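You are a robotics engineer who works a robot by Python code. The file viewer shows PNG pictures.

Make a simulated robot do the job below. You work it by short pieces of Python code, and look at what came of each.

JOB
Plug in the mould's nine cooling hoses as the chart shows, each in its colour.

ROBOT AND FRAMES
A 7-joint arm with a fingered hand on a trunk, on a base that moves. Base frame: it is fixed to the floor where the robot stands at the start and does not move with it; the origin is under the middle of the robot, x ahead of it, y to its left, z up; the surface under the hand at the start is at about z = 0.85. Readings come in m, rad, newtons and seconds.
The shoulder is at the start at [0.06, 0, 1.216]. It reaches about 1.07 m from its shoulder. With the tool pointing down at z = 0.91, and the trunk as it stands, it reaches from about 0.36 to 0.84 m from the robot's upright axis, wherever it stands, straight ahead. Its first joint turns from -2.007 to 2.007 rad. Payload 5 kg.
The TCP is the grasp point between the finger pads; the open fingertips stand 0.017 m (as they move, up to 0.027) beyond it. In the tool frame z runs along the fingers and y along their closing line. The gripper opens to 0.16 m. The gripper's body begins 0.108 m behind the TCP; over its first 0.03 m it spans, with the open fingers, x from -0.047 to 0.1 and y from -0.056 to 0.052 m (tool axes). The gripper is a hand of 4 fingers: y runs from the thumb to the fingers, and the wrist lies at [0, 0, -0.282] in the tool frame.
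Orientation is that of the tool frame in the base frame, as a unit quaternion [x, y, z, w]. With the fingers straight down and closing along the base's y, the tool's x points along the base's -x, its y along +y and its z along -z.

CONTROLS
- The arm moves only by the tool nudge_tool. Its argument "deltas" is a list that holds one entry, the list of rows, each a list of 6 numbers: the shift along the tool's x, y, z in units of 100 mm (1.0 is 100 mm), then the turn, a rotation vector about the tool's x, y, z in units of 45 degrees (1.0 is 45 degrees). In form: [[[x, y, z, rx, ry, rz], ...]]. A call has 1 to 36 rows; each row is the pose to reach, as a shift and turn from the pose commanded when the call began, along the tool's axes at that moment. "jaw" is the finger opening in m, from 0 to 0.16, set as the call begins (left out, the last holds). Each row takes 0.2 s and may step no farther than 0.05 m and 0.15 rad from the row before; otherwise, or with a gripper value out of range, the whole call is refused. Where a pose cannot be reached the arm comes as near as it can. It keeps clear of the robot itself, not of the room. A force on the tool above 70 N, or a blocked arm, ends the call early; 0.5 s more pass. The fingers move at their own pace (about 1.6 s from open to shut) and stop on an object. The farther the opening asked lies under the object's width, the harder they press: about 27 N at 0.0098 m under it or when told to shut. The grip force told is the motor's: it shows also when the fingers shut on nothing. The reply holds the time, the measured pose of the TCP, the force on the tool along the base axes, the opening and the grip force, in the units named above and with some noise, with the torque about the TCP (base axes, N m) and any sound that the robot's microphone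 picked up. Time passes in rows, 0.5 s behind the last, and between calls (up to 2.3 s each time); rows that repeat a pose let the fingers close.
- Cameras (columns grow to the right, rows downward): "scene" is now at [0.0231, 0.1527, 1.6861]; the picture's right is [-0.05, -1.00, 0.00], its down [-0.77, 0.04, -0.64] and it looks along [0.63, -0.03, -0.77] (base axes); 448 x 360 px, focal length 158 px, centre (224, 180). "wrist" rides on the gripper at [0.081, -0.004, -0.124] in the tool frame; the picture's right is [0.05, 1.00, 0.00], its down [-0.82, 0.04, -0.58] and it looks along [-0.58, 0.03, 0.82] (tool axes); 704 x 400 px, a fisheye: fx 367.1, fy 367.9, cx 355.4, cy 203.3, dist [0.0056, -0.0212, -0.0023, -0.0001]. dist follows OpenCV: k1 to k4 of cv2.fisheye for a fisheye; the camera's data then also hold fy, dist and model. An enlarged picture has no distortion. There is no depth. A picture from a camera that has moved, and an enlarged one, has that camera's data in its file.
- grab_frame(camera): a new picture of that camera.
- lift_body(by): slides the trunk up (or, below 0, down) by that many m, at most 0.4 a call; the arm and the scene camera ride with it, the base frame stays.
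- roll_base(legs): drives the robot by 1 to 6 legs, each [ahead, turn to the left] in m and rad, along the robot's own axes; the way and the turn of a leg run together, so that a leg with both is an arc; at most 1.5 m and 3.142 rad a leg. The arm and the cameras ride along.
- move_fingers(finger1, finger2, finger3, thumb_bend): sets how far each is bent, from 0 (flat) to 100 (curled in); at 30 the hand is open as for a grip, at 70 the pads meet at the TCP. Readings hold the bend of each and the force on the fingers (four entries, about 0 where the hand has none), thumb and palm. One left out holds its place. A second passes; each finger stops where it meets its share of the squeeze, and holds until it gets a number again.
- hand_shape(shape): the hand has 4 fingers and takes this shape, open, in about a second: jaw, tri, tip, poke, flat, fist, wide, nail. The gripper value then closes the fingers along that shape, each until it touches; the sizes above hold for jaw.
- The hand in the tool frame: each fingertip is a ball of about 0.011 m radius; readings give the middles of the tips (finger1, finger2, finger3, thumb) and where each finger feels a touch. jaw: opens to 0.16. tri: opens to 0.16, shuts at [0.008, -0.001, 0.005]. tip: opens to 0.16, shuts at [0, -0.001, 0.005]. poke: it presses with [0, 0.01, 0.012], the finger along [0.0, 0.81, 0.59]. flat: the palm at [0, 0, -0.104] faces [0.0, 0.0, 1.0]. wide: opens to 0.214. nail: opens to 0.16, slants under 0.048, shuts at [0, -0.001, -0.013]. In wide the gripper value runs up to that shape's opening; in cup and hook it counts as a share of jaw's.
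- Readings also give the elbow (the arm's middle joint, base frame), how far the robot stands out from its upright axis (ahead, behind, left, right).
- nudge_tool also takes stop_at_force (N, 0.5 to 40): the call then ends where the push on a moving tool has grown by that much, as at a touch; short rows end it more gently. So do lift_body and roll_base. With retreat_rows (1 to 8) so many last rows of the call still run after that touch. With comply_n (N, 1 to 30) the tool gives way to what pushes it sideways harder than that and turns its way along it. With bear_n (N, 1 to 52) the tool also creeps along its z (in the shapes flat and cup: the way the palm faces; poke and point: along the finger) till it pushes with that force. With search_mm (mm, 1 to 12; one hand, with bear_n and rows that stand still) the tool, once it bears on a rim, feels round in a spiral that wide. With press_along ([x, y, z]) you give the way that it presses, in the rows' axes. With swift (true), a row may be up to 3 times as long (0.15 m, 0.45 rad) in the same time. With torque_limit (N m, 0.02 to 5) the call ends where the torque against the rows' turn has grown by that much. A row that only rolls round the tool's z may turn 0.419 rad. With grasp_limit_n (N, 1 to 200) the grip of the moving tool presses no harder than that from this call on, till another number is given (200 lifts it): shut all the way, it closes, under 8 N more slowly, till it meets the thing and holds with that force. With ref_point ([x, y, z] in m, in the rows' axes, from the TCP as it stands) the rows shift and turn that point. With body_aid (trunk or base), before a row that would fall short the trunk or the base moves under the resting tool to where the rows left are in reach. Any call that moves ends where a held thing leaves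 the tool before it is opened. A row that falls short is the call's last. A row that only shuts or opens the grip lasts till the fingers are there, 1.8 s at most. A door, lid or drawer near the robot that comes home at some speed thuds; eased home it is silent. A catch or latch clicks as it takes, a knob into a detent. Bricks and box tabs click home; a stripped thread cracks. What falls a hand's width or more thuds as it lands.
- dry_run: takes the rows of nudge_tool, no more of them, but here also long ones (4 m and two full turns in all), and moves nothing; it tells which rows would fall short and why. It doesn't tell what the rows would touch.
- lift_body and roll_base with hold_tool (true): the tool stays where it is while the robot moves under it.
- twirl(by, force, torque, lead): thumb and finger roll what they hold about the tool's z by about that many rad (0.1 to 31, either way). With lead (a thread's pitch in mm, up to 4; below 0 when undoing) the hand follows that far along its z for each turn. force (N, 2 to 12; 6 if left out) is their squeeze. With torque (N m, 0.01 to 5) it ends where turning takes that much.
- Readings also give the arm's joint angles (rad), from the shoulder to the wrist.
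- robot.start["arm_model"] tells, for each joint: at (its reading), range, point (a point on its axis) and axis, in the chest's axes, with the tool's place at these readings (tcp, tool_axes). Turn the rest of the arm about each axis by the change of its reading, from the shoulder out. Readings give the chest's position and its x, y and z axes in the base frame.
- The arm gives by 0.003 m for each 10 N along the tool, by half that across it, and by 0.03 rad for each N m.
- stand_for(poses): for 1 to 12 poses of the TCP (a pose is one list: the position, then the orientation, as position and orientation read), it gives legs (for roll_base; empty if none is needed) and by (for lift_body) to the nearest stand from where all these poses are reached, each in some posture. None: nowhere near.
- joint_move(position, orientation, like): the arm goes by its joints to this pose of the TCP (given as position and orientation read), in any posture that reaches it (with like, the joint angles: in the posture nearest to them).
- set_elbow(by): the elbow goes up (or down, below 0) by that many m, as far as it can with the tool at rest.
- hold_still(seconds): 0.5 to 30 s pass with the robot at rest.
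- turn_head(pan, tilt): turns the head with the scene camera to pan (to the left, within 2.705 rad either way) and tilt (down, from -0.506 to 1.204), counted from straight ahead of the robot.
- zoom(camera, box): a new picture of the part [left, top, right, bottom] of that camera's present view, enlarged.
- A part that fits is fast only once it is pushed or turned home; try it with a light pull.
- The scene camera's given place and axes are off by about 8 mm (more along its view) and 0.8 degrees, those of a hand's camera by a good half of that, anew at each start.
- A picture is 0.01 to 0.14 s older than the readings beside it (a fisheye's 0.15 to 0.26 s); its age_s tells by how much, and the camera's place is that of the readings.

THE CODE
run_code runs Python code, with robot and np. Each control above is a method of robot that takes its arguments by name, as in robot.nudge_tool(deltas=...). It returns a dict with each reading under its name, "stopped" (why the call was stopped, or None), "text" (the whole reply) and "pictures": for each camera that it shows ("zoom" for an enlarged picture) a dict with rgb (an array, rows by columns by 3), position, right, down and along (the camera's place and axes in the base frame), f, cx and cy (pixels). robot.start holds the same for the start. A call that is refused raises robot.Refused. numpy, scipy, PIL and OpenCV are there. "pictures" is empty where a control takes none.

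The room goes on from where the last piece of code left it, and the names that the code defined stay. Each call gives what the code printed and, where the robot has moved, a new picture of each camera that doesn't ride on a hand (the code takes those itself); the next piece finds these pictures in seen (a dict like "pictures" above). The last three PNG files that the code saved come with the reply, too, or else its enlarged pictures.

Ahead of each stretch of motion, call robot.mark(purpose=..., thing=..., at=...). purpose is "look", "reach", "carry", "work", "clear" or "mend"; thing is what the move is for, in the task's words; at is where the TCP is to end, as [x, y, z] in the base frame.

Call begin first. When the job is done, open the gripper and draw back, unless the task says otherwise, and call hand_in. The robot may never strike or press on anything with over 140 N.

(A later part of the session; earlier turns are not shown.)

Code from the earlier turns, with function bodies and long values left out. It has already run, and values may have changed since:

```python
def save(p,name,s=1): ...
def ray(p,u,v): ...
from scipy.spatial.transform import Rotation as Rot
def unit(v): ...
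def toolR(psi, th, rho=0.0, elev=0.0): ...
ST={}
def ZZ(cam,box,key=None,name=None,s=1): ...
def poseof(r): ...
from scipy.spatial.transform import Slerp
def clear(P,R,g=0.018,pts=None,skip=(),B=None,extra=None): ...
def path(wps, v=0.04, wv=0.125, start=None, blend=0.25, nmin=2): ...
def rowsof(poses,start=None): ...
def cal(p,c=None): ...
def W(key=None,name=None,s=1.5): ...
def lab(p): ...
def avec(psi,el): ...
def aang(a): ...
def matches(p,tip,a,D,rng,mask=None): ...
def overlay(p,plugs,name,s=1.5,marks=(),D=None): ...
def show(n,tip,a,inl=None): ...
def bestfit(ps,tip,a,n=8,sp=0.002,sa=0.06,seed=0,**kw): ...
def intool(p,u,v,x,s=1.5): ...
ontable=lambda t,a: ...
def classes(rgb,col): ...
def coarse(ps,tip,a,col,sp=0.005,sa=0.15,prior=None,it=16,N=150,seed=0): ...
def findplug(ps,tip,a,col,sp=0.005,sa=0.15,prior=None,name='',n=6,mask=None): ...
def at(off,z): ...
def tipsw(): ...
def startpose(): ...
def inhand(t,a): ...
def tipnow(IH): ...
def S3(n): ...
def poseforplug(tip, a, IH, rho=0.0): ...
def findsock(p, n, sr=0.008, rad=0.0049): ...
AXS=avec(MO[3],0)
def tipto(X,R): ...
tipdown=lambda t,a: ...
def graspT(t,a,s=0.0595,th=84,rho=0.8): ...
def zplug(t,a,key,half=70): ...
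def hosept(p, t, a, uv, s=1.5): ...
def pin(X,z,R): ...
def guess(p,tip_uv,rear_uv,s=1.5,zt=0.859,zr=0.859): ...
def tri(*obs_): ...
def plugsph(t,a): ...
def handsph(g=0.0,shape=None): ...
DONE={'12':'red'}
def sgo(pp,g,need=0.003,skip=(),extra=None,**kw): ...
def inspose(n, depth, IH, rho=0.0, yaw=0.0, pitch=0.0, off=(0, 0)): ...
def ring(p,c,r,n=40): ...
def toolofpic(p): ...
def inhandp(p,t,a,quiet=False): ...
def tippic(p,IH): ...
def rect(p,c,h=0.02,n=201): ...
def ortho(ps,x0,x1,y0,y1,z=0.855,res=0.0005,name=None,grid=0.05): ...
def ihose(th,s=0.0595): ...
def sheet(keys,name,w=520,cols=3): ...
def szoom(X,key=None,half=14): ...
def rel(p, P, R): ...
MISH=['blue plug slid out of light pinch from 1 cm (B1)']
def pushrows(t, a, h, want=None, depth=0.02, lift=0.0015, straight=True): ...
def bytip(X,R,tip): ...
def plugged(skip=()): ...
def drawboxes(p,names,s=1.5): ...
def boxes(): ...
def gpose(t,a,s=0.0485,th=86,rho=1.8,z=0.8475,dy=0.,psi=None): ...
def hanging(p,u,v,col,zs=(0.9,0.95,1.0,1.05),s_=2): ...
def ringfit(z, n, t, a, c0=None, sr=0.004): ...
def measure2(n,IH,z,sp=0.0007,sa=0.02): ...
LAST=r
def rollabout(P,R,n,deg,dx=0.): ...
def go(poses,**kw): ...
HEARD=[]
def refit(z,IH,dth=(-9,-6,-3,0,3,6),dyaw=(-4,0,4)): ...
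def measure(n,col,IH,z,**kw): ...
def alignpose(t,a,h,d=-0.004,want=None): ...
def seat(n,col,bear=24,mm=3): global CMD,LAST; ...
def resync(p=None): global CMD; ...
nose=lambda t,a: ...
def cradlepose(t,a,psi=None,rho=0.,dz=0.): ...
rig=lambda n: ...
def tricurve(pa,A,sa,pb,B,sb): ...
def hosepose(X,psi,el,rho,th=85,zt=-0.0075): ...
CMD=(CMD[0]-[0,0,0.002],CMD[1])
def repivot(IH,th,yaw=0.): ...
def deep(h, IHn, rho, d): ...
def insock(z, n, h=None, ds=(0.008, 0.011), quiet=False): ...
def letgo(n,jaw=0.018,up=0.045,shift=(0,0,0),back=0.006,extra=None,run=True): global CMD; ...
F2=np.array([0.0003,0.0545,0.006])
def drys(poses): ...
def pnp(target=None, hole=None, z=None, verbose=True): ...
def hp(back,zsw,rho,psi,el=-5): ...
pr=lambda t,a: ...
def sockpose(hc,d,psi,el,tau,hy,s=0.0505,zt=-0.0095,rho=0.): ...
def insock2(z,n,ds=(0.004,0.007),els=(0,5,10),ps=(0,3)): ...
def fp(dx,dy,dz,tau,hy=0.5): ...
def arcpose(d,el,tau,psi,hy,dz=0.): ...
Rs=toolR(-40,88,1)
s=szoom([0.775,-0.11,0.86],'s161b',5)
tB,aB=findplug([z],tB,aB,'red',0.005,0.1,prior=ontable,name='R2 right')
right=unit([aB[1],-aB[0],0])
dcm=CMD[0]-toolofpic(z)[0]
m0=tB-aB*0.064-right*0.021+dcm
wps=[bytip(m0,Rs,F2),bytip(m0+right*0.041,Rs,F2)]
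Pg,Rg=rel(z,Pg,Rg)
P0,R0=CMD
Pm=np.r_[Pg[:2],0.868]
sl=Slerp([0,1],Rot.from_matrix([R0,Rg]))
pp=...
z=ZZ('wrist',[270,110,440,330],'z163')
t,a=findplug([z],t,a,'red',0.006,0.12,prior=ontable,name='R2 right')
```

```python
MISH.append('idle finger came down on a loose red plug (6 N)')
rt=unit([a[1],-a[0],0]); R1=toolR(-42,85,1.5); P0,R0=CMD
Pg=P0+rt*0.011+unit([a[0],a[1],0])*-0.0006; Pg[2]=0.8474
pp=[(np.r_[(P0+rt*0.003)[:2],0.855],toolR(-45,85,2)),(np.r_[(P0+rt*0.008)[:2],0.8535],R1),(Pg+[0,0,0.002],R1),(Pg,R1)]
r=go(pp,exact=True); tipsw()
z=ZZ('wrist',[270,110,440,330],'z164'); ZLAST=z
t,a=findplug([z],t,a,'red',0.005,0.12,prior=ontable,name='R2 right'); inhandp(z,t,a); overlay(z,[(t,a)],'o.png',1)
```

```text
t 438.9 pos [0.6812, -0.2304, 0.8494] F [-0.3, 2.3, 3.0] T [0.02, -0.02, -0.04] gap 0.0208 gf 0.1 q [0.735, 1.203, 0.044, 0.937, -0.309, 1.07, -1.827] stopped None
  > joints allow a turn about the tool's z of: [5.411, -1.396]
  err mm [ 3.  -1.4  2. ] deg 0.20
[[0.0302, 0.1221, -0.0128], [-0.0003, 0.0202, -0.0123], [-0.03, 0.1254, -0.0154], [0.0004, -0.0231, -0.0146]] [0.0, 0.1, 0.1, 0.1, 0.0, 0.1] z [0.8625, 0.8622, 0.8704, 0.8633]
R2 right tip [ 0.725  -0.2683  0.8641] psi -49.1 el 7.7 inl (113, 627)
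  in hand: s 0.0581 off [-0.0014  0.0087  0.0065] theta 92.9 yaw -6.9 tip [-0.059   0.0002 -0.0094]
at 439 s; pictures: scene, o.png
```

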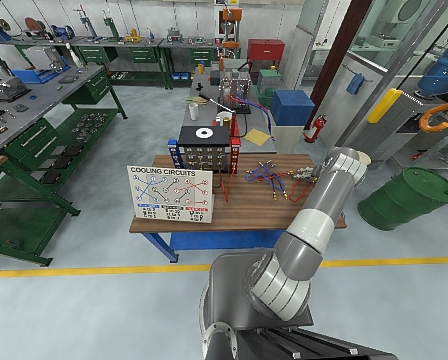

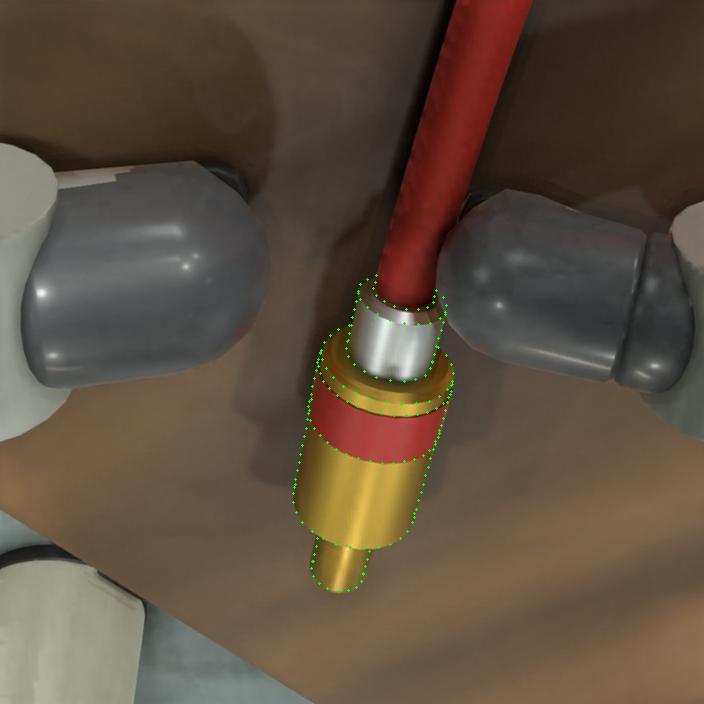

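```python
P0,R0=CMD; fw=unit([a[0],a[1],0]); Pg=P0-rt*0.0045-fw*0.002; Pg[2]=0.8468
r=go([(np.r_[(P0-rt*0.003)[:2],0.8495],R0),(Pg,R0)],exact=True); tipsw()
r=go([(Pg,R0)]*6,jaw=0.0,exact=True); tipsw()
z=ZZ('wrist',[280,150,430,330],'z165'); ZLAST=z
t,a,inl=refit(z,ihose(85),dth=(-4,0,4),dyaw=(-6,-2,2)); show('held',t,a,inl); IH=inhandp(z,t,a); overlay(z,[(t,a)],'o.png',1)
```

```text
t 439.8 pos [0.6829, -0.226, 0.8493] F [-0.3, -0.7, 4.3] T [0.02, 0.0, -0.02] gap 0.02 gf 0.0 q [0.728, 1.199, 0.044, 0.946, -0.307, 1.063, -1.817] stopped None
  > touch: [-, [0.0063, 0.0138, -0.0005], -, [0.005, -0.0176, -0.0025]]
  > joints allow a turn about the tool's z of: [5.411, -1.396]
  err mm [ 2.6 -1.4  2.5] deg 0.12
[[0.0302, 0.1221, -0.0128], [0.0, 0.0203, -0.0107], [-0.03, 0.1254, -0.0154], [0.0004, -0.0231, -0.0146]] [0.0, 2.6, 0.1, 0.0, 1.2, 0.0] z [0.8624, 0.8605, 0.8703, 0.8632]
t 441.5 pos [0.684, -0.2247, 0.8488] F [1.5, 1.3, 2.5] T [0.34, -0.19, 0.01] gap 0.0001 gf 27.2 q [0.733, 1.201, 0.049, 0.944, -0.302, 1.066, -1.822] stopped None
  > mean force: [0.28, 0.24, 3.32]
  > touch: [[0.0316, 0.1169, -0.0001], -, -, [-0.009, -0.0062, -0.0118]]
  > joints allow a turn about the tool's z of: [5.411, -1.396]
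  err mm [ 3.7 -0.1  2. ] deg 0.51
[[0.0302, 0.1181, -0.0082], [0.0006, 0.0089, -0.0126], [-0.0305, 0.1132, -0.0047], [-0.0007, -0.0127, -0.0151]] [3.3, 0.3, 0.1, 0.0, 0.8, 0.0] z [0.8585, 0.8616, 0.8599, 0.8635]
held tip [ 0.7255 -0.2664  0.8581] psi -42.0 el -1.8 inl 106
  in hand: s 0.0608 off [0.0001 0.     0.0012] theta 83.4 yaw -0.0 tip [-0.0603 -0.0015 -0.0048]
at 441 s; pictures: scene, o.png
```

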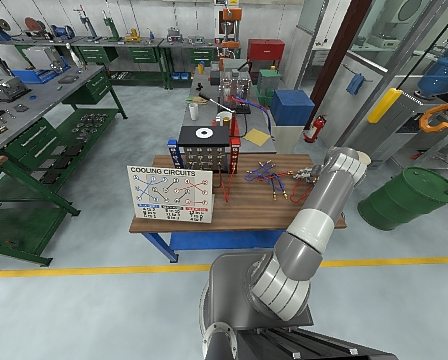

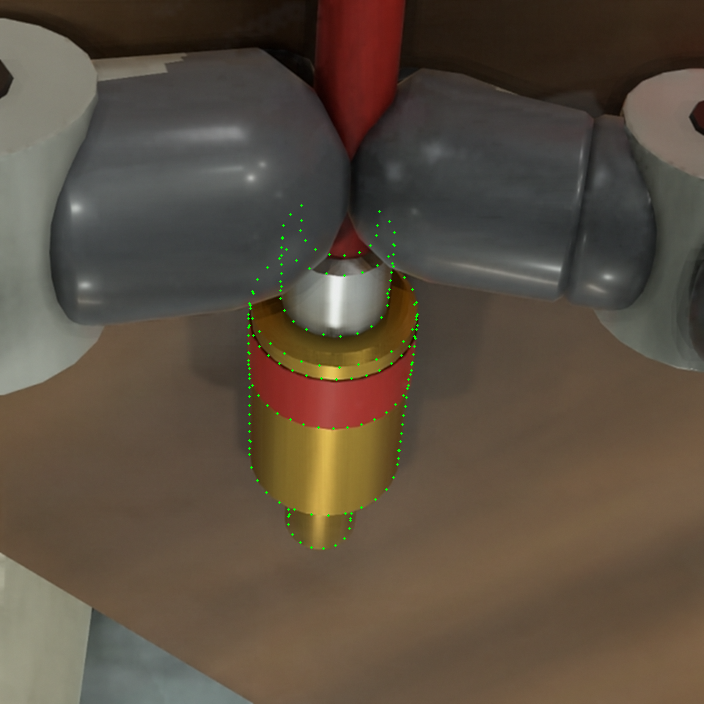

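```python
P0,R0=CMD
robot.mark(purpose='carry',thing='red hose to socket 7',at=[float(x) for x in S3('7')-AXS*0.047])
pp=path([(P0+[0,0.003,0.04],R0),hosepose([0.67,-0.20,0.96],-38,8,0)],start=CMD,v=0.035)
r=go(pp,exact=True); tipsw()
z=ZZ('wrist',[280,150,430,330],'z166'); ZLAST=z; w=W('w166','a.png')
t,a,inl=refit(z,IH,dth=(-8,-4,0,4),dyaw=(-4,0,4)); show('held',t,a,inl); IH=inhandp(z,t,a); overlay(z,[(t,a)],'o.png',1)
```

```text
t 443.0 pos [0.6737, -0.2008, 0.9528] F [0.8, 1.1, -0.9] T [0.02, 0.0, -0.02] gap 0.0 gf 26.7 q [0.719, 0.878, 0.061, 1.312, -0.284, 0.853, -1.765] stopped None
  > touch: [-, -, -, [-0.0089, -0.007, -0.0115]]
  > joints allow a turn about the tool's z of: [5.76, -1.571]
  err mm [ 1.4 -0.9  0.1] deg 0.43
[[0.03, 0.1021, 0.0011], [0.0005, 0.009, -0.0124], [-0.0292, 0.0945, 0.0043], [0.0001, -0.0129, -0.0134]] [0.0, 0.1, 0.1, 0.0, 0.7, 0.0] z [0.9454, 0.9648, 0.9553, 0.9658]
held tip [ 0.7177 -0.238   0.97  ] psi -41.0 el 6.7 inl 107
  in hand: s 0.0611 off [0.0002 0.0007 0.0022] theta 84.1 yaw -2.8 tip [-0.0605 -0.0038 -0.0046]
at 443 s; pictures: scene, a.png, o.png
```

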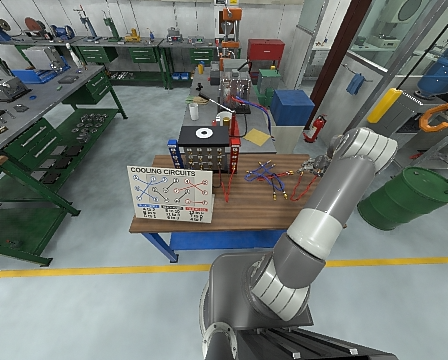

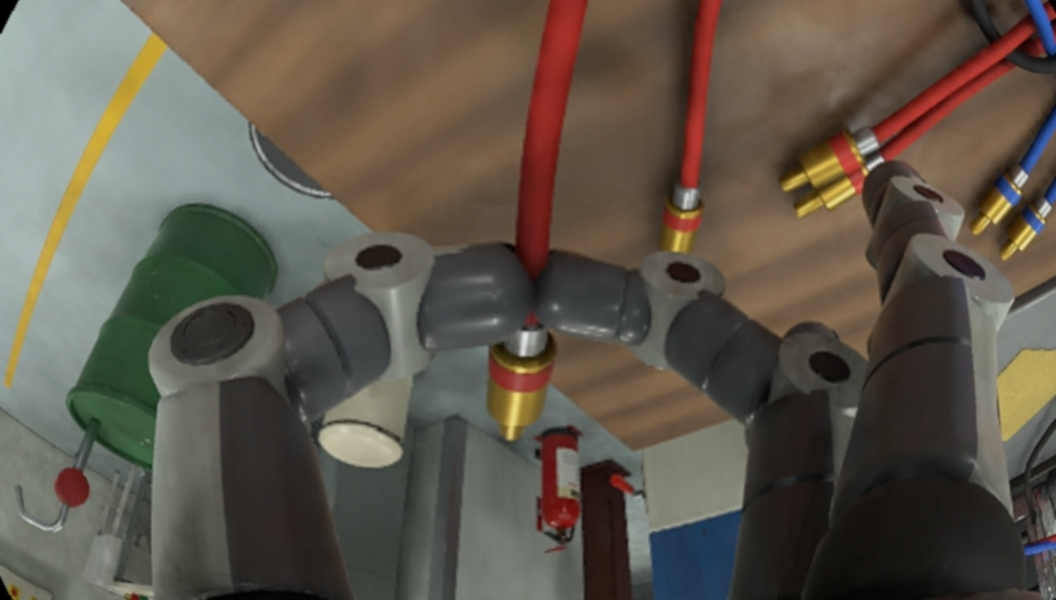

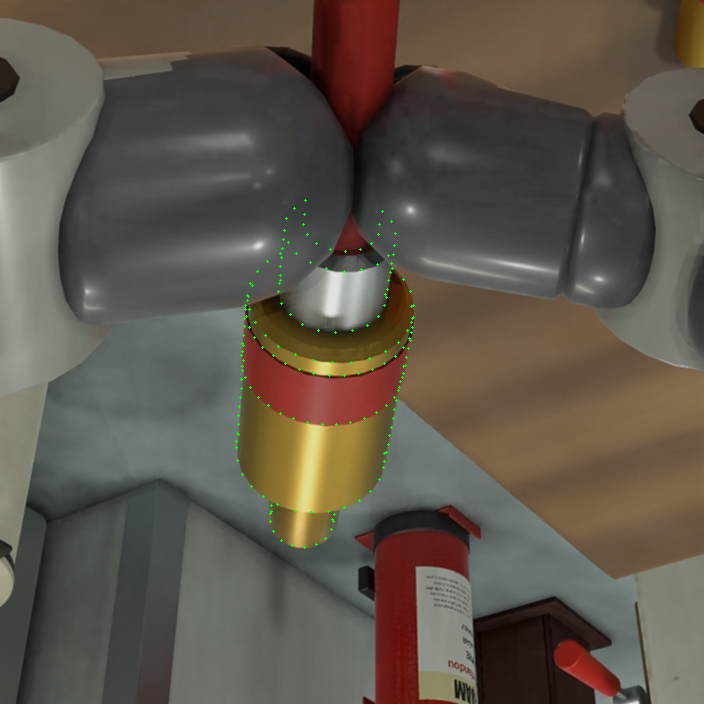

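```python
wps=[hosepose([0.68,-0.17,1.12],-34,22,0),hosepose([0.71,-0.15,1.30],-28,36,0),hosepose([0.70,-0.05,1.39],-18,40,0),hosepose([0.63,0.14,1.385],-5,40,0)]
pp=path(wps,start=CMD,v=0.036,wv=0.12); drys(pp)
r=sgo(pp,0.0,0.01,exact=True); tipsw()
s=szoom(np.array([0.60,0.14,1.05]),'s167',70); save(s,'b.png',1.7)
```

```text
dry: every row is in reach
21 rows; ik err 0.0002 q [ 0.74 -0.25  0.37  1.93  0.2   0.82 -2.25] 
  clear: [(0.0964, ('f1', 'table'), 0), (0.1112, ('f3', 'table'), 0), (0.1196, ('th', 'table'), 0), (0.1202, ('f2', 'table'), 0), (0.2005, ('cam', 'table'), 0), (0.2139, ('palm', 'table'), 0)]
t 448.2 pos [0.6383, 0.1404, 1.38] F [0.6, -0.7, -1.5] T [-0.04, -0.04, -0.01] gap 0.0 gf 26.6 q [0.66, -0.236, 0.305, 1.923, 0.162, 0.817, -2.217] stopped None
  > touch: [-, -, -, [-0.0089, -0.0075, -0.0123]]
  > joints allow a turn about the tool's z of: [5.411, -0.873]
  err mm [ 2.9 -0.6  0.3] deg 0.12
[[0.0303, 0.0938, 0.0032], [0.0005, 0.009, -0.0124], [-0.0292, 0.0945, 0.0043], [0.0001, -0.0129, -0.0134]] [0.1, 0.1, 0.1, 0.0, 0.4, 0.1] z [1.3565, 1.3884, 1.3978, 1.3894]
at 449 s; pictures: scene, b.png
```

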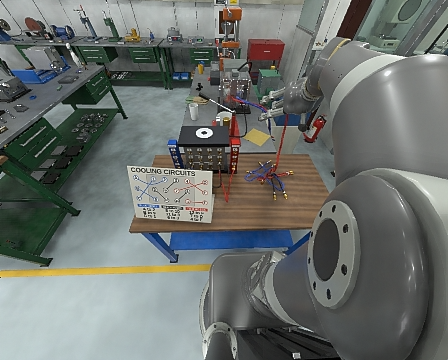

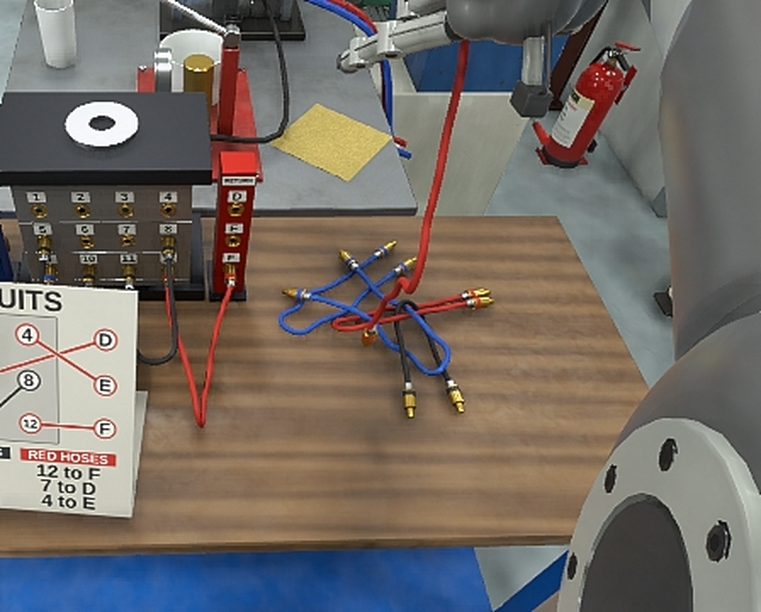

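```python
def dangle(s,u,v,sc,col,zs=(0.9,0.94,0.98),el=-72):
    o,d=ray(cal(s),u/sc,v/sc); s2=szoom(o+d*(zs[1]-o[2])/d[2],None,6); res=[]
    for zz in zs:
        c=o+d*(zz-o[2])/d[2]
        for ps_ in(0,1.5,-1.5):
            a0=avec(ps_,np.radians(el))
            try: res.append(bestfit([s2],c+a0*0.028,a0,n=3,sp=0.002,sa=0.08,rmm=(3,2,1.2,1,.7,.5)))
            except Exception: pass
    res.sort(key=lambda o:-o[2])
    for r_ in res[:3]: show('free',*r_)
    overlay(s2,[res[0][:2]],'o.png',1.5); return res[0]
tf,af,_=dangle(ST['s167'],369,337,1.7,'red')
```

```text
free tip [0.5579 0.1435 1.0206] psi -80.4 el -58.0 inl 39
free tip [0.6871 0.1015 0.8614] psi -23.4 el -80.8 inl 28
free tip [0.6444 0.1257 0.9049] psi 83.3 el -73.9 inl 25
at 451 s; pictures: o.png
```

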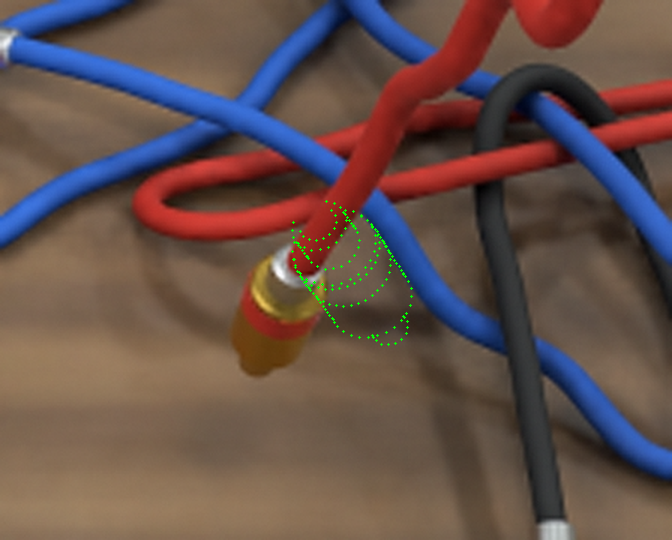

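```python
s=szoom(np.array([0.62,0.14,0.93]),'s168',14); save(s,'b.png',1.5)
cl=classes(s['rgb'],'red')[0]>0
from scipy import ndimage as ndi
lb,n=ndi.label(ndi.binary_closing(cl,iterations=3))
for i in range(1,n+1):
    m=lb==i
    if m.sum()>80: print(i,m.sum(),np.round(ndi.center_of_mass(m)[::-1]))
```

```text
1 664 [30. 12.]
2 170 [67. 15.]
3 531 [262. 135.]
4 587 [252. 161.]
6 1630 [380. 332.]
at 454 s; pictures: b.png
```

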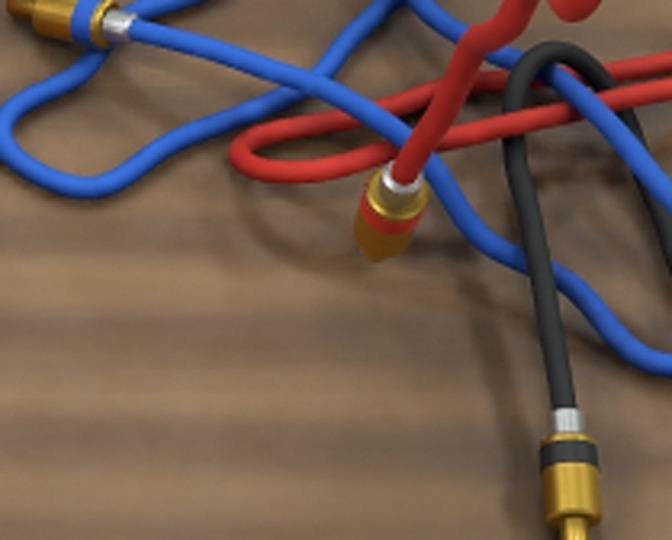

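```python
o,d=ray(cal(s),390/1.5,212/1.5); res=[]
for zz in(0.91,0.94,0.97):
    c=o+d*(zz-o[2])/d[2]
    for ps_ in(0,1.):
        a0=avec(ps_,np.radians(-78)); res.append(bestfit([s],c+a0*0.028,a0,n=2,sp=0.002,sa=0.08,rmm=(3,2,1.2,1,.7,.5)))
res.sort(key=lambda o:-o[2])
for r_ in res[:3]: show('free',*r_)
tf=res[0][0]; drop=float(np.clip(tf[2]-0.85,0.03,0.10)); zt=1.385-drop; print('touchdown at',zt)
wps=[hosepose([0.60,0.135,zt+0.035],-5,40,0),hosepose([0.585,0.19,zt-0.005],-5,40,0),hosepose([0.60,0.27,zt-0.06],-5,38,0),hosepose([0.67,0.37,1.17],-3,24,0),hosepose([0.715,0.44,1.06],0,6,2)]
Ps,Rs=inspose('7',-0.018,ihose(82),2); wps.append((Ps+[0,0,0.035],Rs))
pp=path(wps,start=CMD,v=0.028,wv=0.11)
r=sgo(pp,0.0,0.006,exact=True)
if r:
    tipsw(); w=W('w169','a.png'); z=ZZ('wrist',[270,150,450,350],'z169'); t,a,inl=refit(z,IH,dth=(-6,-3,0,3),dyaw=(-3,0,3)); show('held',t,a,inl); IH=inhandp(z,t,a); overlay(z,[(t,a)],'o.png',1)
    s=szoom(np.array([0.62,0.25,0.88]),'s169',35); save(s,'b.png',1.7)
```

```text
free tip [0.6193 0.1306 0.9404] psi -25.5 el -78.0 inl 118
free tip [0.6193 0.1306 0.9404] psi -25.5 el -78.0 inl 118
free tip [0.6193 0.1306 0.9404] psi -25.5 el -78.0 inl 118
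touchdown at 1.2945531598126463
22 rows; ik err 0.0045 q [ 0.07  0.74  0.56  1.55 -0.79  0.99 -1.14] 
  clear: [(0.0228, ('f3', 'p5'), 21), (0.0234, ('cam', 'chart'), 20), (0.0325, ('f3', 'top'), 20), (0.0346, ('palm', 'top'), 21), (0.0372, ('f3', 'mould'), 21), (0.0376, ('th', 'p8'), 21)]
t 458.5 pos [0.6005, 0.1663, 1.3016] F [0.3, -0.3, -0.7] T [-0.02, -0.08, 0.01] gap 0.0 gf 27.5 q [0.211, -0.309, -0.024, 2.196, 0.059, 0.562, -1.997] stopped None
  > touch: [-, -, -, [-0.0095, -0.0069, -0.0121]]
  > out of reach, approached as far as the arm can: row 5 (row 5: joint 2 at its end (1 is at the shoulder); short by 0.017 m and 0.0 rad)
  > joints allow a turn about the tool's z of: [5.061, -1.047]
  err mm [-118.5 -291.6  302.4] deg 37.29
[[0.0303, 0.0938, 0.0032], [0.0005, 0.009, -0.0124], [-0.0292, 0.0945, 0.0043], [0.0001, -0.0129, -0.0134]] [0.0, 0.1, 0.0, 0.0, 0.5, 0.0] z [1.2783, 1.3101, 1.3195, 1.311]
held tip [0.635  0.1571 1.3514] psi -11.8 el 44.6 inl 95
  in hand: s 0.0610 off [-0.0001  0.0011  0.0029] theta 89.9 yaw -4.6 tip [-0.0608 -0.0054 -0.01  ]
at 462 s; pictures: scene, a.png, o.png, b.png
```

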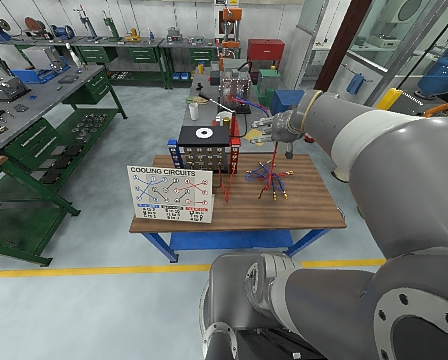

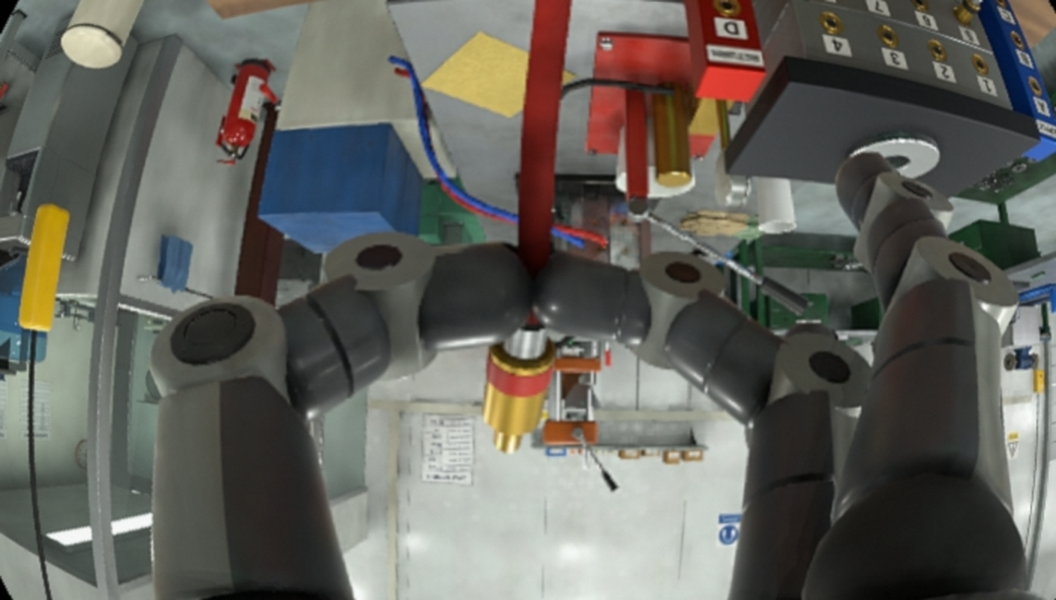

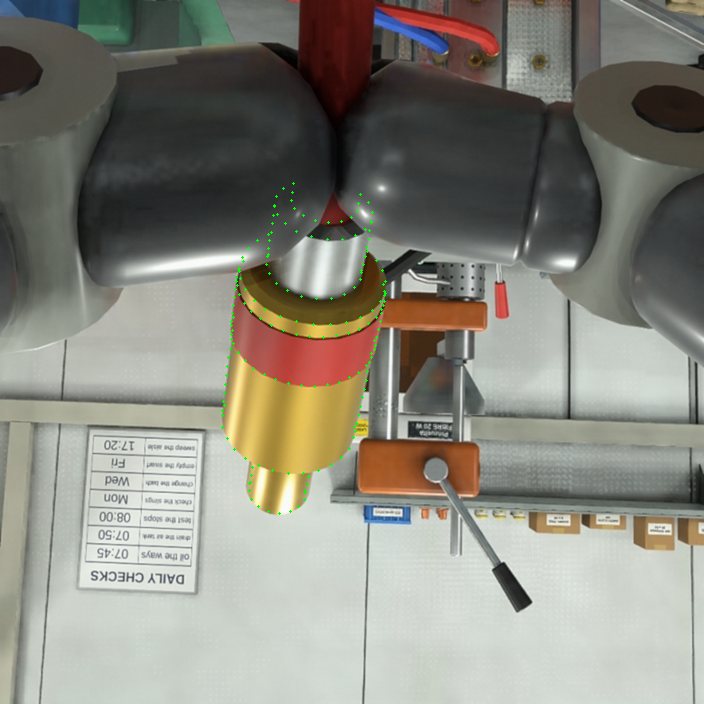

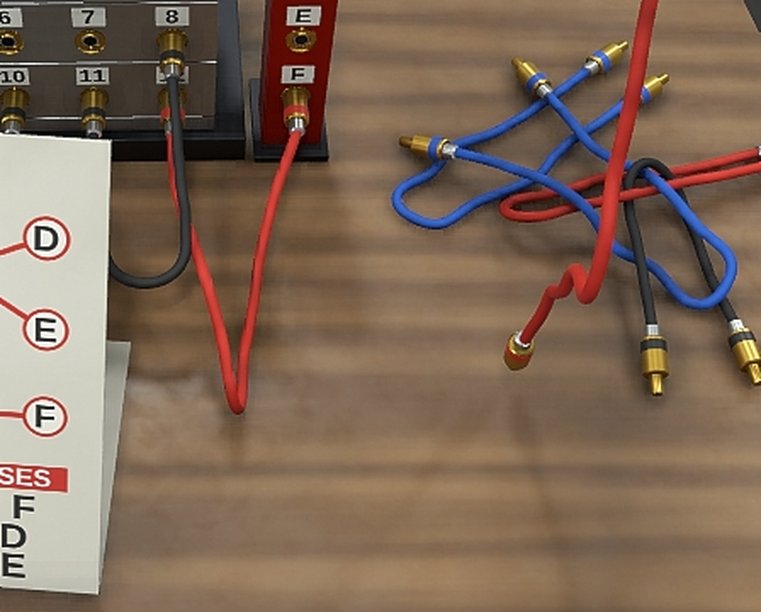

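```python
CMD=None
wps=[hosepose([0.615,0.22,1.285],-5,33,0),hosepose([0.635,0.29,1.235],-4,27,0),hosepose([0.685,0.38,1.15],-2,17,0),hosepose([0.715,0.44,1.06],0,5,2)]
Ps,Rs=inspose('7',-0.018,ihose(82),2); wps.append((Ps+[0,0,0.03],Rs))
pp=path(wps,v=0.028,wv=0.11); d_=robot.dry_run(deltas=[rowsof(pp)])['text'].split('\n')[0]; print(d_)
r=sgo(pp,0.0,0.006) if 'every row' in d_ else None
if r:
    tipsw(); w=W('w170','a.png'); z=ZZ('wrist',[270,150,450,350],'z170'); t,a,inl=refit(z,IH,dth=(-9,-6,-3,0),dyaw=(-3,0,3)); show('held',t,a,inl); IH=inhandp(z,t,a); overlay(z,[(t,a)],'o.png',1)
    s=szoom(np.array([0.62,0.25,0.88]),'s170',35); save(s,'b.png',1.7)
```

```text
every row is in reach
18 rows; ik err 0.0001 q [-0.02  0.72  0.43  1.56 -0.66  0.94 -1.2 ] 
  clear: [(0.0194, ('f3', 'p5'), 17), (0.0227, ('cam', 'chart'), 17), (0.0325, ('f3', 'top'), 15), (0.0331, ('palm', 'top'), 17), (0.0339, ('th', 'p8'), 17), (0.0372, ('f3', 'mould'), 17)]
t 469.0 pos [0.7191, 0.4576, 0.9932] F [-1.0, 0.6, -0.3] T [0.0, 0.0, -0.01] gap 0.0 gf 12.4 q [-0.045, 0.707, 0.387, 1.562, -0.618, 0.923, -1.229] stopped None
  > touch: [-, -, -, [-0.009, -0.0063, -0.0118]]
  > joints allow a turn about the tool's z of: [5.76, -1.92]
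  err mm [ 0.1 -0.3 -1. ] deg 0.50
[[0.0299, 0.0918, 0.006], [0.0005, 0.0094, -0.0108], [-0.0299, 0.0914, 0.0052], [0.0001, -0.0129, -0.0134]] [0.0, 0.1, 0.0, 0.0, 0.8, 0.0] z [0.9861, 1.0041, 0.9954, 1.006]
held tip [0.7768 0.4549 1.0156] psi -1.8 el 13.1 inl 91
  in hand: s 0.0613 off [-0.0004  0.0009  0.005 ] theta 94.8 yaw -1.5 tip [-0.0615 -0.0022 -0.0132]
at 473 s; pictures: scene, a.png, o.png, b.png
```

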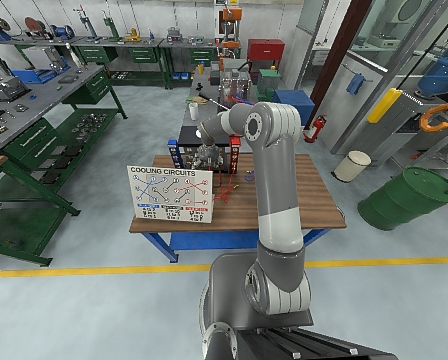

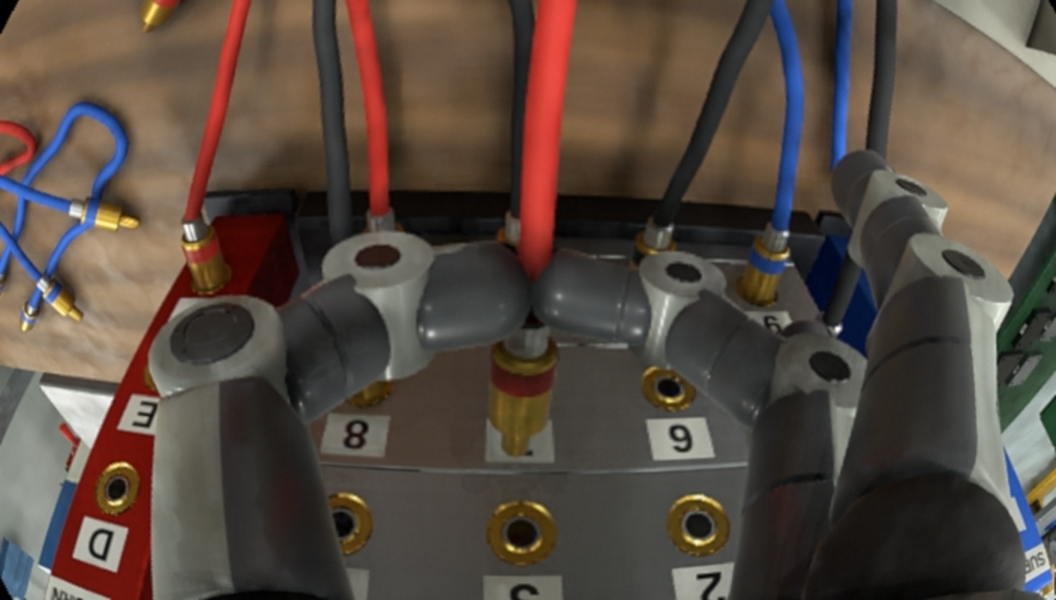

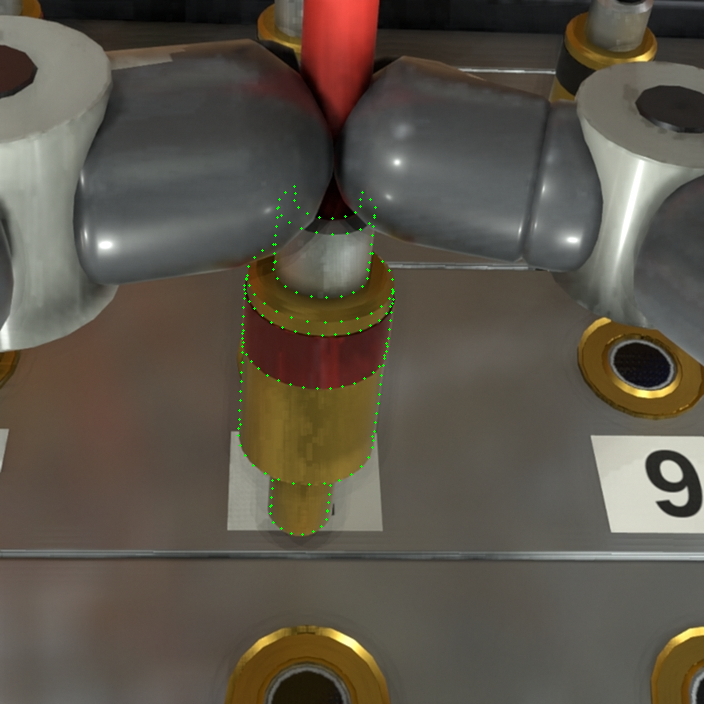

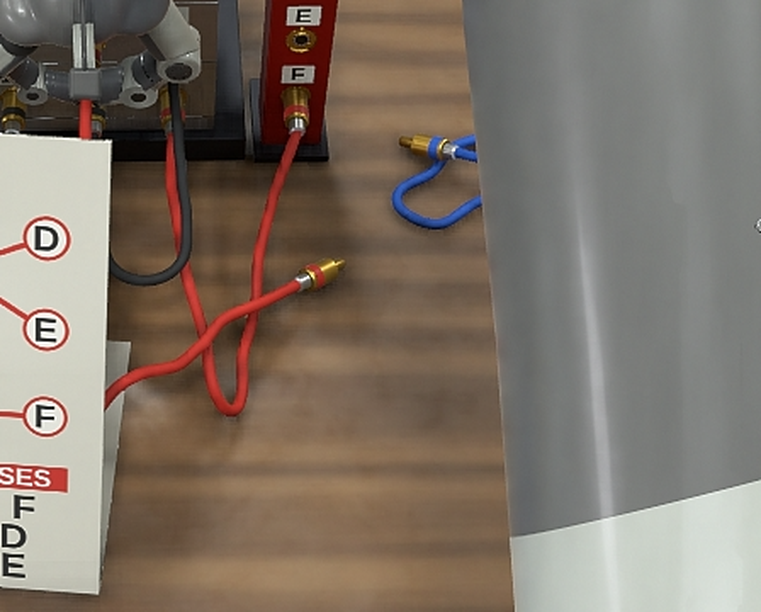

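```python
R=toolR(1.5,86,2); P=S3('7')-AXS*0.013+[0,0,-0.001]-R@repivot(IH,92,-1.5)[0]
pp=path([(P,R)],start=CMD,v=0.015)
r=sgo(pp,0.0,0.004,exact=True); tipsw()
z=ZZ('wrist',[270,170,450,360],'z171'); ZLAST=z
t,a,h,IH=measure('7','red',IH,z,dth=(-9,-6,-3,0),dyaw=(-2,0,2))
```

```text
4 rows; ik err 0.0002 q [-0.04  0.81  0.39  1.48 -0.62  0.99 -1.31] 
  clear: [(0.0109, ('f3', 'p5'), 1), (0.0118, ('th', 'p8'), 3), (0.0209, ('palm', 'top'), 3), (0.0244, ('cam', 'chart'), 0), (0.029, ('f3', 'top'), 3), (0.0319, ('palm', 'mould'), 3)]
t 476.3 pos [0.7203, 0.4552, 0.9573] F [1.1, -0.2, 0.5] T [0.0, 0.0, -0.02] gap 0.0 gf 27.7 q [-0.038, 0.801, 0.393, 1.496, -0.62, 0.97, -1.304] stopped None
  > touch: [-, -, -, [-0.0085, -0.0076, -0.012]]
  > joints allow a turn about the tool's z of: [5.76, -1.92]
  err mm [-1.  -1.8 -0.8] deg 0.48
[[0.0304, 0.0936, 0.0039], [0.0005, 0.0094, -0.0108], [-0.0294, 0.0942, 0.0056], [0.0001, -0.0129, -0.0134]] [0.0, 0.2, 0.0, 0.1, 0.5, 0.1] z [0.9543, 0.9684, 0.9572, 0.9702]
held tip [0.7807 0.4542 0.9753] psi 0.5 el 9.1 inl 76
  in hand: s 0.0613 off [-0.0004  0.0006  0.0047] theta 94.7 yaw -0.8 tip [-0.0614 -0.0018 -0.0133]
  hole off [-0.7  1. ] ring [-0.6  0.4] r 5.4 sc 0.72  tip-hole mm [-14.5  -0.9   0.3]
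at 477 s; pictures: scene, o.png
```

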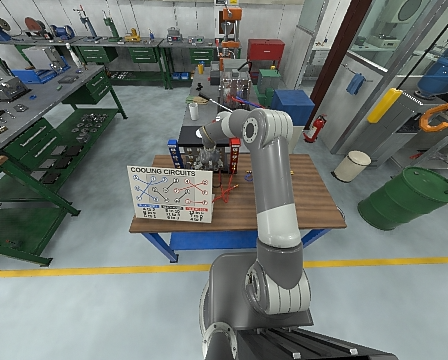

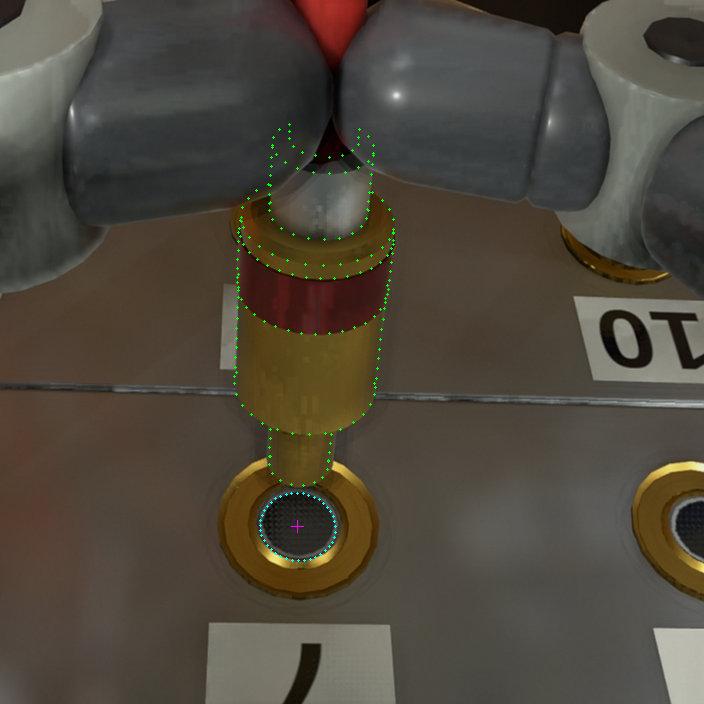

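```python
def enterrows(t,a,h,z,s,tau1,hy1,rho,psi1=0.5,dend=0.009,dz=0.0012):
    # nose into the hole as it stands, then an arc about the nose to level; s: pivot's place on the plug
    Pp,Rp=toolofpic(z); DC=CMD[0]-Pp; Fh=Rp.T@(t-a*s-Pp); psi0,el0=np.degrees(aang(a)); R0=CMD[1]; R1=toolR(hy1,90-tau1,rho); sl=Slerp([0,1],Rot.from_matrix([R0,R1]))
    d0=(t-h)@AXS; ang=np.hypot(el0,psi0-psi1); dh=float(np.clip(0.0045-0.00003*ang,0.003,0.0045)); n=int(np.clip(np.ceil(ang/5.5),1,6))
    seq=[(x,0.) for x in(-0.013,-0.007,-0.0025,0.001) if x>d0+0.002]+[(dh,0.02)]+[(dh+(dend-dh)*((i+1)/n)**1.4,(i+1)/n) for i in range(n)]
    out=[]
    for d,f in seq:
        el=el0*(1-f); a_=avec(np.radians(psi0+(psi1-psi0)*f),np.radians(el)); tip=h+AXS*d+np.array([0,0,max(d,0)*np.tan(np.radians(el))*0.3+dz*f*np.sign(el0)]); R=sl(f).as_matrix()
        out.append((tip-a_*s-R@Fh+DC,R))
    return out
pp=enterrows(t,a,h,z,0.061,10,1.5,1.5)
print(clear(pp[-1][0]+AXS*0.006,pp[-1][1],0.,extra=plugged())[:4])
robot.mark(purpose='work',thing='push red plug into socket 7',at=[float(x) for x in pp[-1][0]+AXS*0.006])
r=sgo(pp,0.0,0.002,exact=True,stop_at_force=13); tipsw()
z=ZZ('wrist',[270,160,450,350],'z172'); ZLAST=z
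t,a,h2=insock2(z,'7',ds=(0.004,0.008),els=(-1,3,7),ps=(-1,2))
```

```text
[(0.004, 'palm', 'top'), (0.0046, 'f3', 'p5'), (0.0082, 'f3', 'mould'), (0.0093, 'th', 'p8')]
6 rows; ik err 0.0002 q [-0.06  0.78  0.37  1.5  -0.64  0.88 -1.23] 
  clear: [(0.0025, ('palm', 'top'), 3), (0.003, ('th', 'p8'), 3), (0.0046, ('f3', 'p5'), 5), (0.011, ('f3', 'top'), 3), (0.0135, ('palm', 'mould'), 3), (0.0142, ('f3', 'mould'), 5)]
t 478.5 pos [0.7413, 0.4574, 0.9675] F [-6.4, 0.5, -0.8] T [-0.03, 0.02, -0.04] gap 0.0 gf 27.1 q [-0.065, 0.78, 0.363, 1.508, -0.642, 0.876, -1.229] stopped None
  > touch: [-, [-0.0083, 0.0032, -0.0094], -, [-0.0073, -0.0061, -0.0106]]
  > joints allow a turn about the tool's z of: [5.585, -1.92]
  err mm [-3.5 -0.4 -1.1] deg 0.30
[[0.0304, 0.0936, 0.0039], [-0.0002, 0.009, -0.0119], [-0.0294, 0.0942, 0.0056], [0.0001, -0.0129, -0.0134]] [0.1, 0.5, 0.0, 0.1, 0.4, 0.0] z [0.9605, 0.9794, 0.9691, 0.9804]
  hole off [1.  1.2]
  depth 5.7 psi 0.1 el -1.5 inl 78
  depth 5.7 psi 0.1 el -1.5 inl 78
  depth 5.7 psi 0.1 el -1.5 inl 77
  in hand: s 0.0618 off [0.0006 0.0003 0.0029] theta 78.6 yaw -1.6 tip [-0.0599 -0.003   0.0021]
at 479 s; pictures: scene, o.png
```

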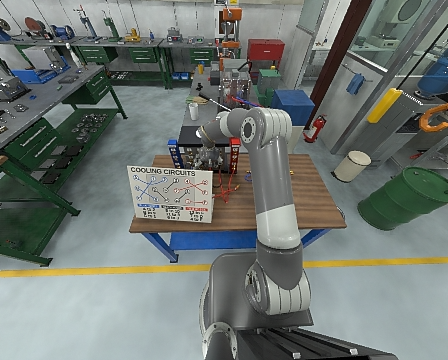

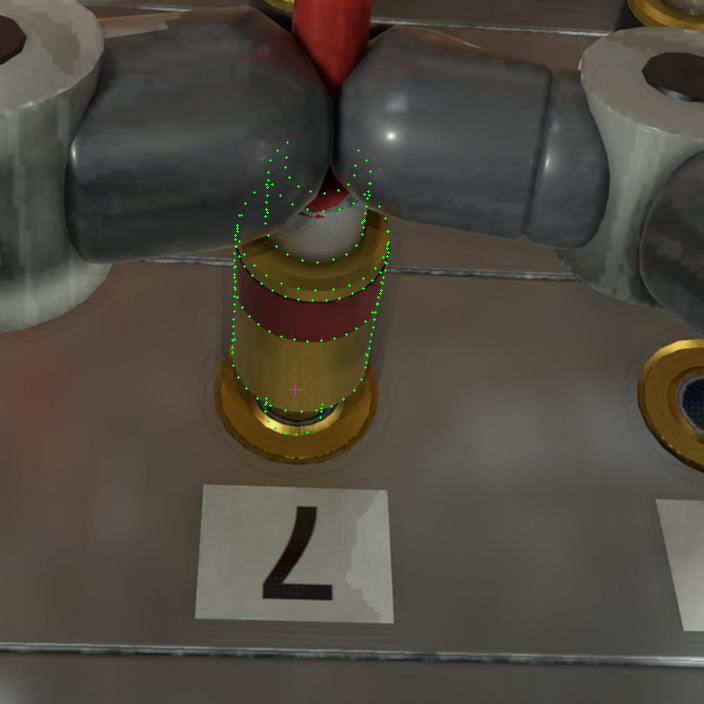

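```python
def pushhome(n,col,total=0.0145,dy=-0.0005,dz=0.0008,R1=None,Fh=np.array([0,-0.0012,-0.010]),lim=24):
    P0,R0=CMD; R1=R0 if R1 is None else R1; F0=P0+R0@Fh; n0=len(HEARD)
    pp=[(F0+AXS*total*f+np.array([0,dy,dz])*f-R1@Fh,R1) for f in(0.2,0.45,0.68,0.86,1.)]
    r=go(pp,exact=True,stop_at_force=lim); tipsw()
    ok=any('snap' in x[1] for x in HEARD[n0:]) and not any('pop' in x[1] for x in HEARD[n0:])
    if ok: DONE[n]=col
    return ok
ok=pushhome('7','red',R1=toolR(1.5,79,1.5)); print(ok)
z=ZZ('wrist',[270,160,450,350],'z173'); ZLAST=z
t,a,h2=insock2(z,'7',ds=(0.010,0.0135),els=(-2,2),ps=(-1,2))
```

```text
t 480.1 pos [0.7519, 0.4571, 0.9669] F [-17.0, -0.1, -5.0] T [0.01, -0.08, -0.09] gap 0.0 gf 26.8 q [-0.066, 0.794, 0.358, 1.48, -0.648, 0.878, -1.23] stopped None
  > touch: [-, [-0.0071, 0.0032, -0.0099], -, [-0.0081, -0.0075, -0.0112]]
  > joints allow a turn about the tool's z of: [5.585, -1.92]
  > heard: snap
  err mm [-7.6 -0.1 -2.5] deg 0.47
[[0.0304, 0.0936, 0.0039], [-0.0002, 0.009, -0.0119], [-0.0294, 0.0942, 0.0056], [0.0001, -0.0129, -0.0134]] [0.0, 1.6, 0.0, 0.0, 2.4, 0.1] z [0.9597, 0.9788, 0.969, 0.9797]
True
  hole off [0.  0.4]
  depth 14.2 psi 0.5 el -2.4 inl 69
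  depth 14.2 psi 0.5 el -2.4 inl 69
  depth 14.1 psi 0.3 el 0.9 inl 32
  in hand: s 0.0610 off [0.0007 0.0003 0.0031] theta 77.1 yaw -1.1 tip [-0.0587 -0.0024  0.0037]
at 480 s; pictures: scene, o.png
```

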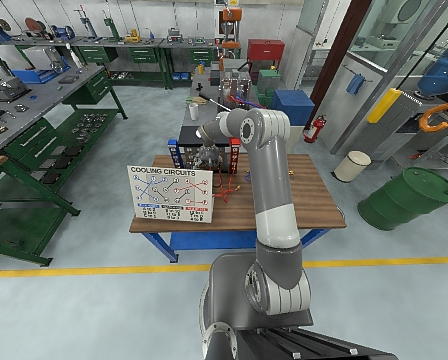

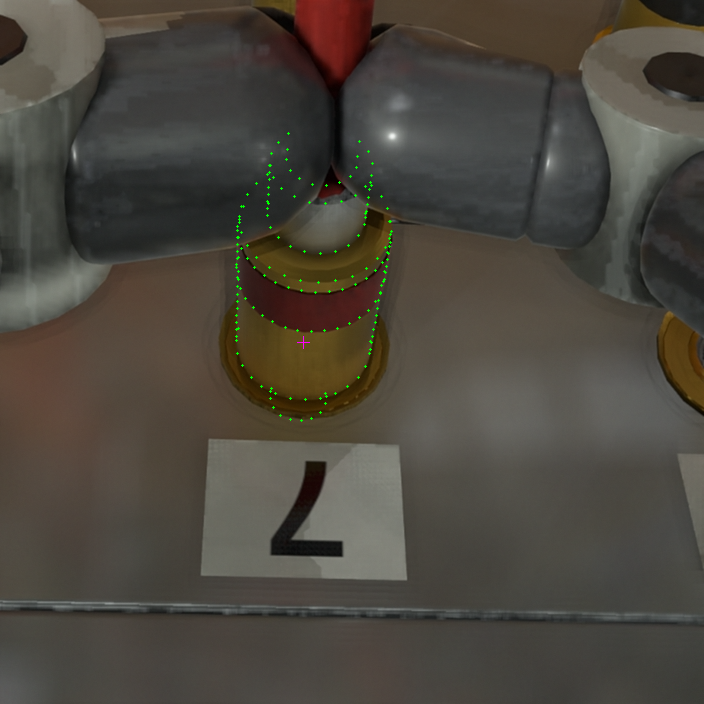

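```python
def letgo2(n,jaw=0.011,up=0.055,back=0.012,hold=1,v=0.022):
    global CMD
    P0,R0=poseof(LAST); robot.mark(purpose='clear',thing='%s plug in %s'%(DONE.get(n),n),at=[float(x) for x in P0-R0[:,2]*up])
    F=np.array(LAST['force'])
    if CMD is None: CMD=(P0-F*np.array([0.00045,0.0002,0.0003]),R0)
    R0=CMD[1]; Pu=CMD[0]+F*np.array([0.00036,0.0002,0.0003])
    if np.linalg.norm(F)>8: go([((CMD[0]+Pu)/2,R0),(Pu,R0)],exact=True,quiet=True)
    else: Pu=CMD[0]
    pp=[(Pu,R0)]*hold+[(Pu-R0[:,2]*0.003,R0)]; pp+=path([(Pu-R0[:,2]*up-AXS*back,R0)],start=pp[-1],v=v)
    r=go(pp,jaw=jaw,exact=True); tipsw(); return r
r=letgo2('7'); print(HEARD[-2:])
w=W('w174','a.png')
s=szoom([0.72,0.04,0.86],'s174',22); save(s,'b.png',2.5)
save(ST['s168'],'c.png',2)
```

```text
t 483.9 pos [0.7312, 0.4551, 1.0223] F [0.0, -0.8, 0.5] T [0.02, 0.01, 0.02] gap 0.0106 gf 0.1 q [-0.045, 0.668, 0.386, 1.552, -0.628, 0.932, -1.258] stopped None
  > joints allow a turn about the tool's z of: [5.934, -1.92]
  err mm [ 0.3 -0.5  0.4] deg 0.21
[[0.03, 0.1229, -0.0131], [0.0, 0.0154, -0.0125], [-0.0303, 0.1225, -0.0131], [-0.0004, -0.0176, -0.0134]] [0.0, 0.0, 0.0, 0.1, 0.0, 0.0] z [1.0323, 1.0349, 1.0438, 1.0351]
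[(425.6, 'heard: snap'), (480.1, 'heard: snap')]
at 484 s; pictures: scene, a.png, b.png, c.png
```

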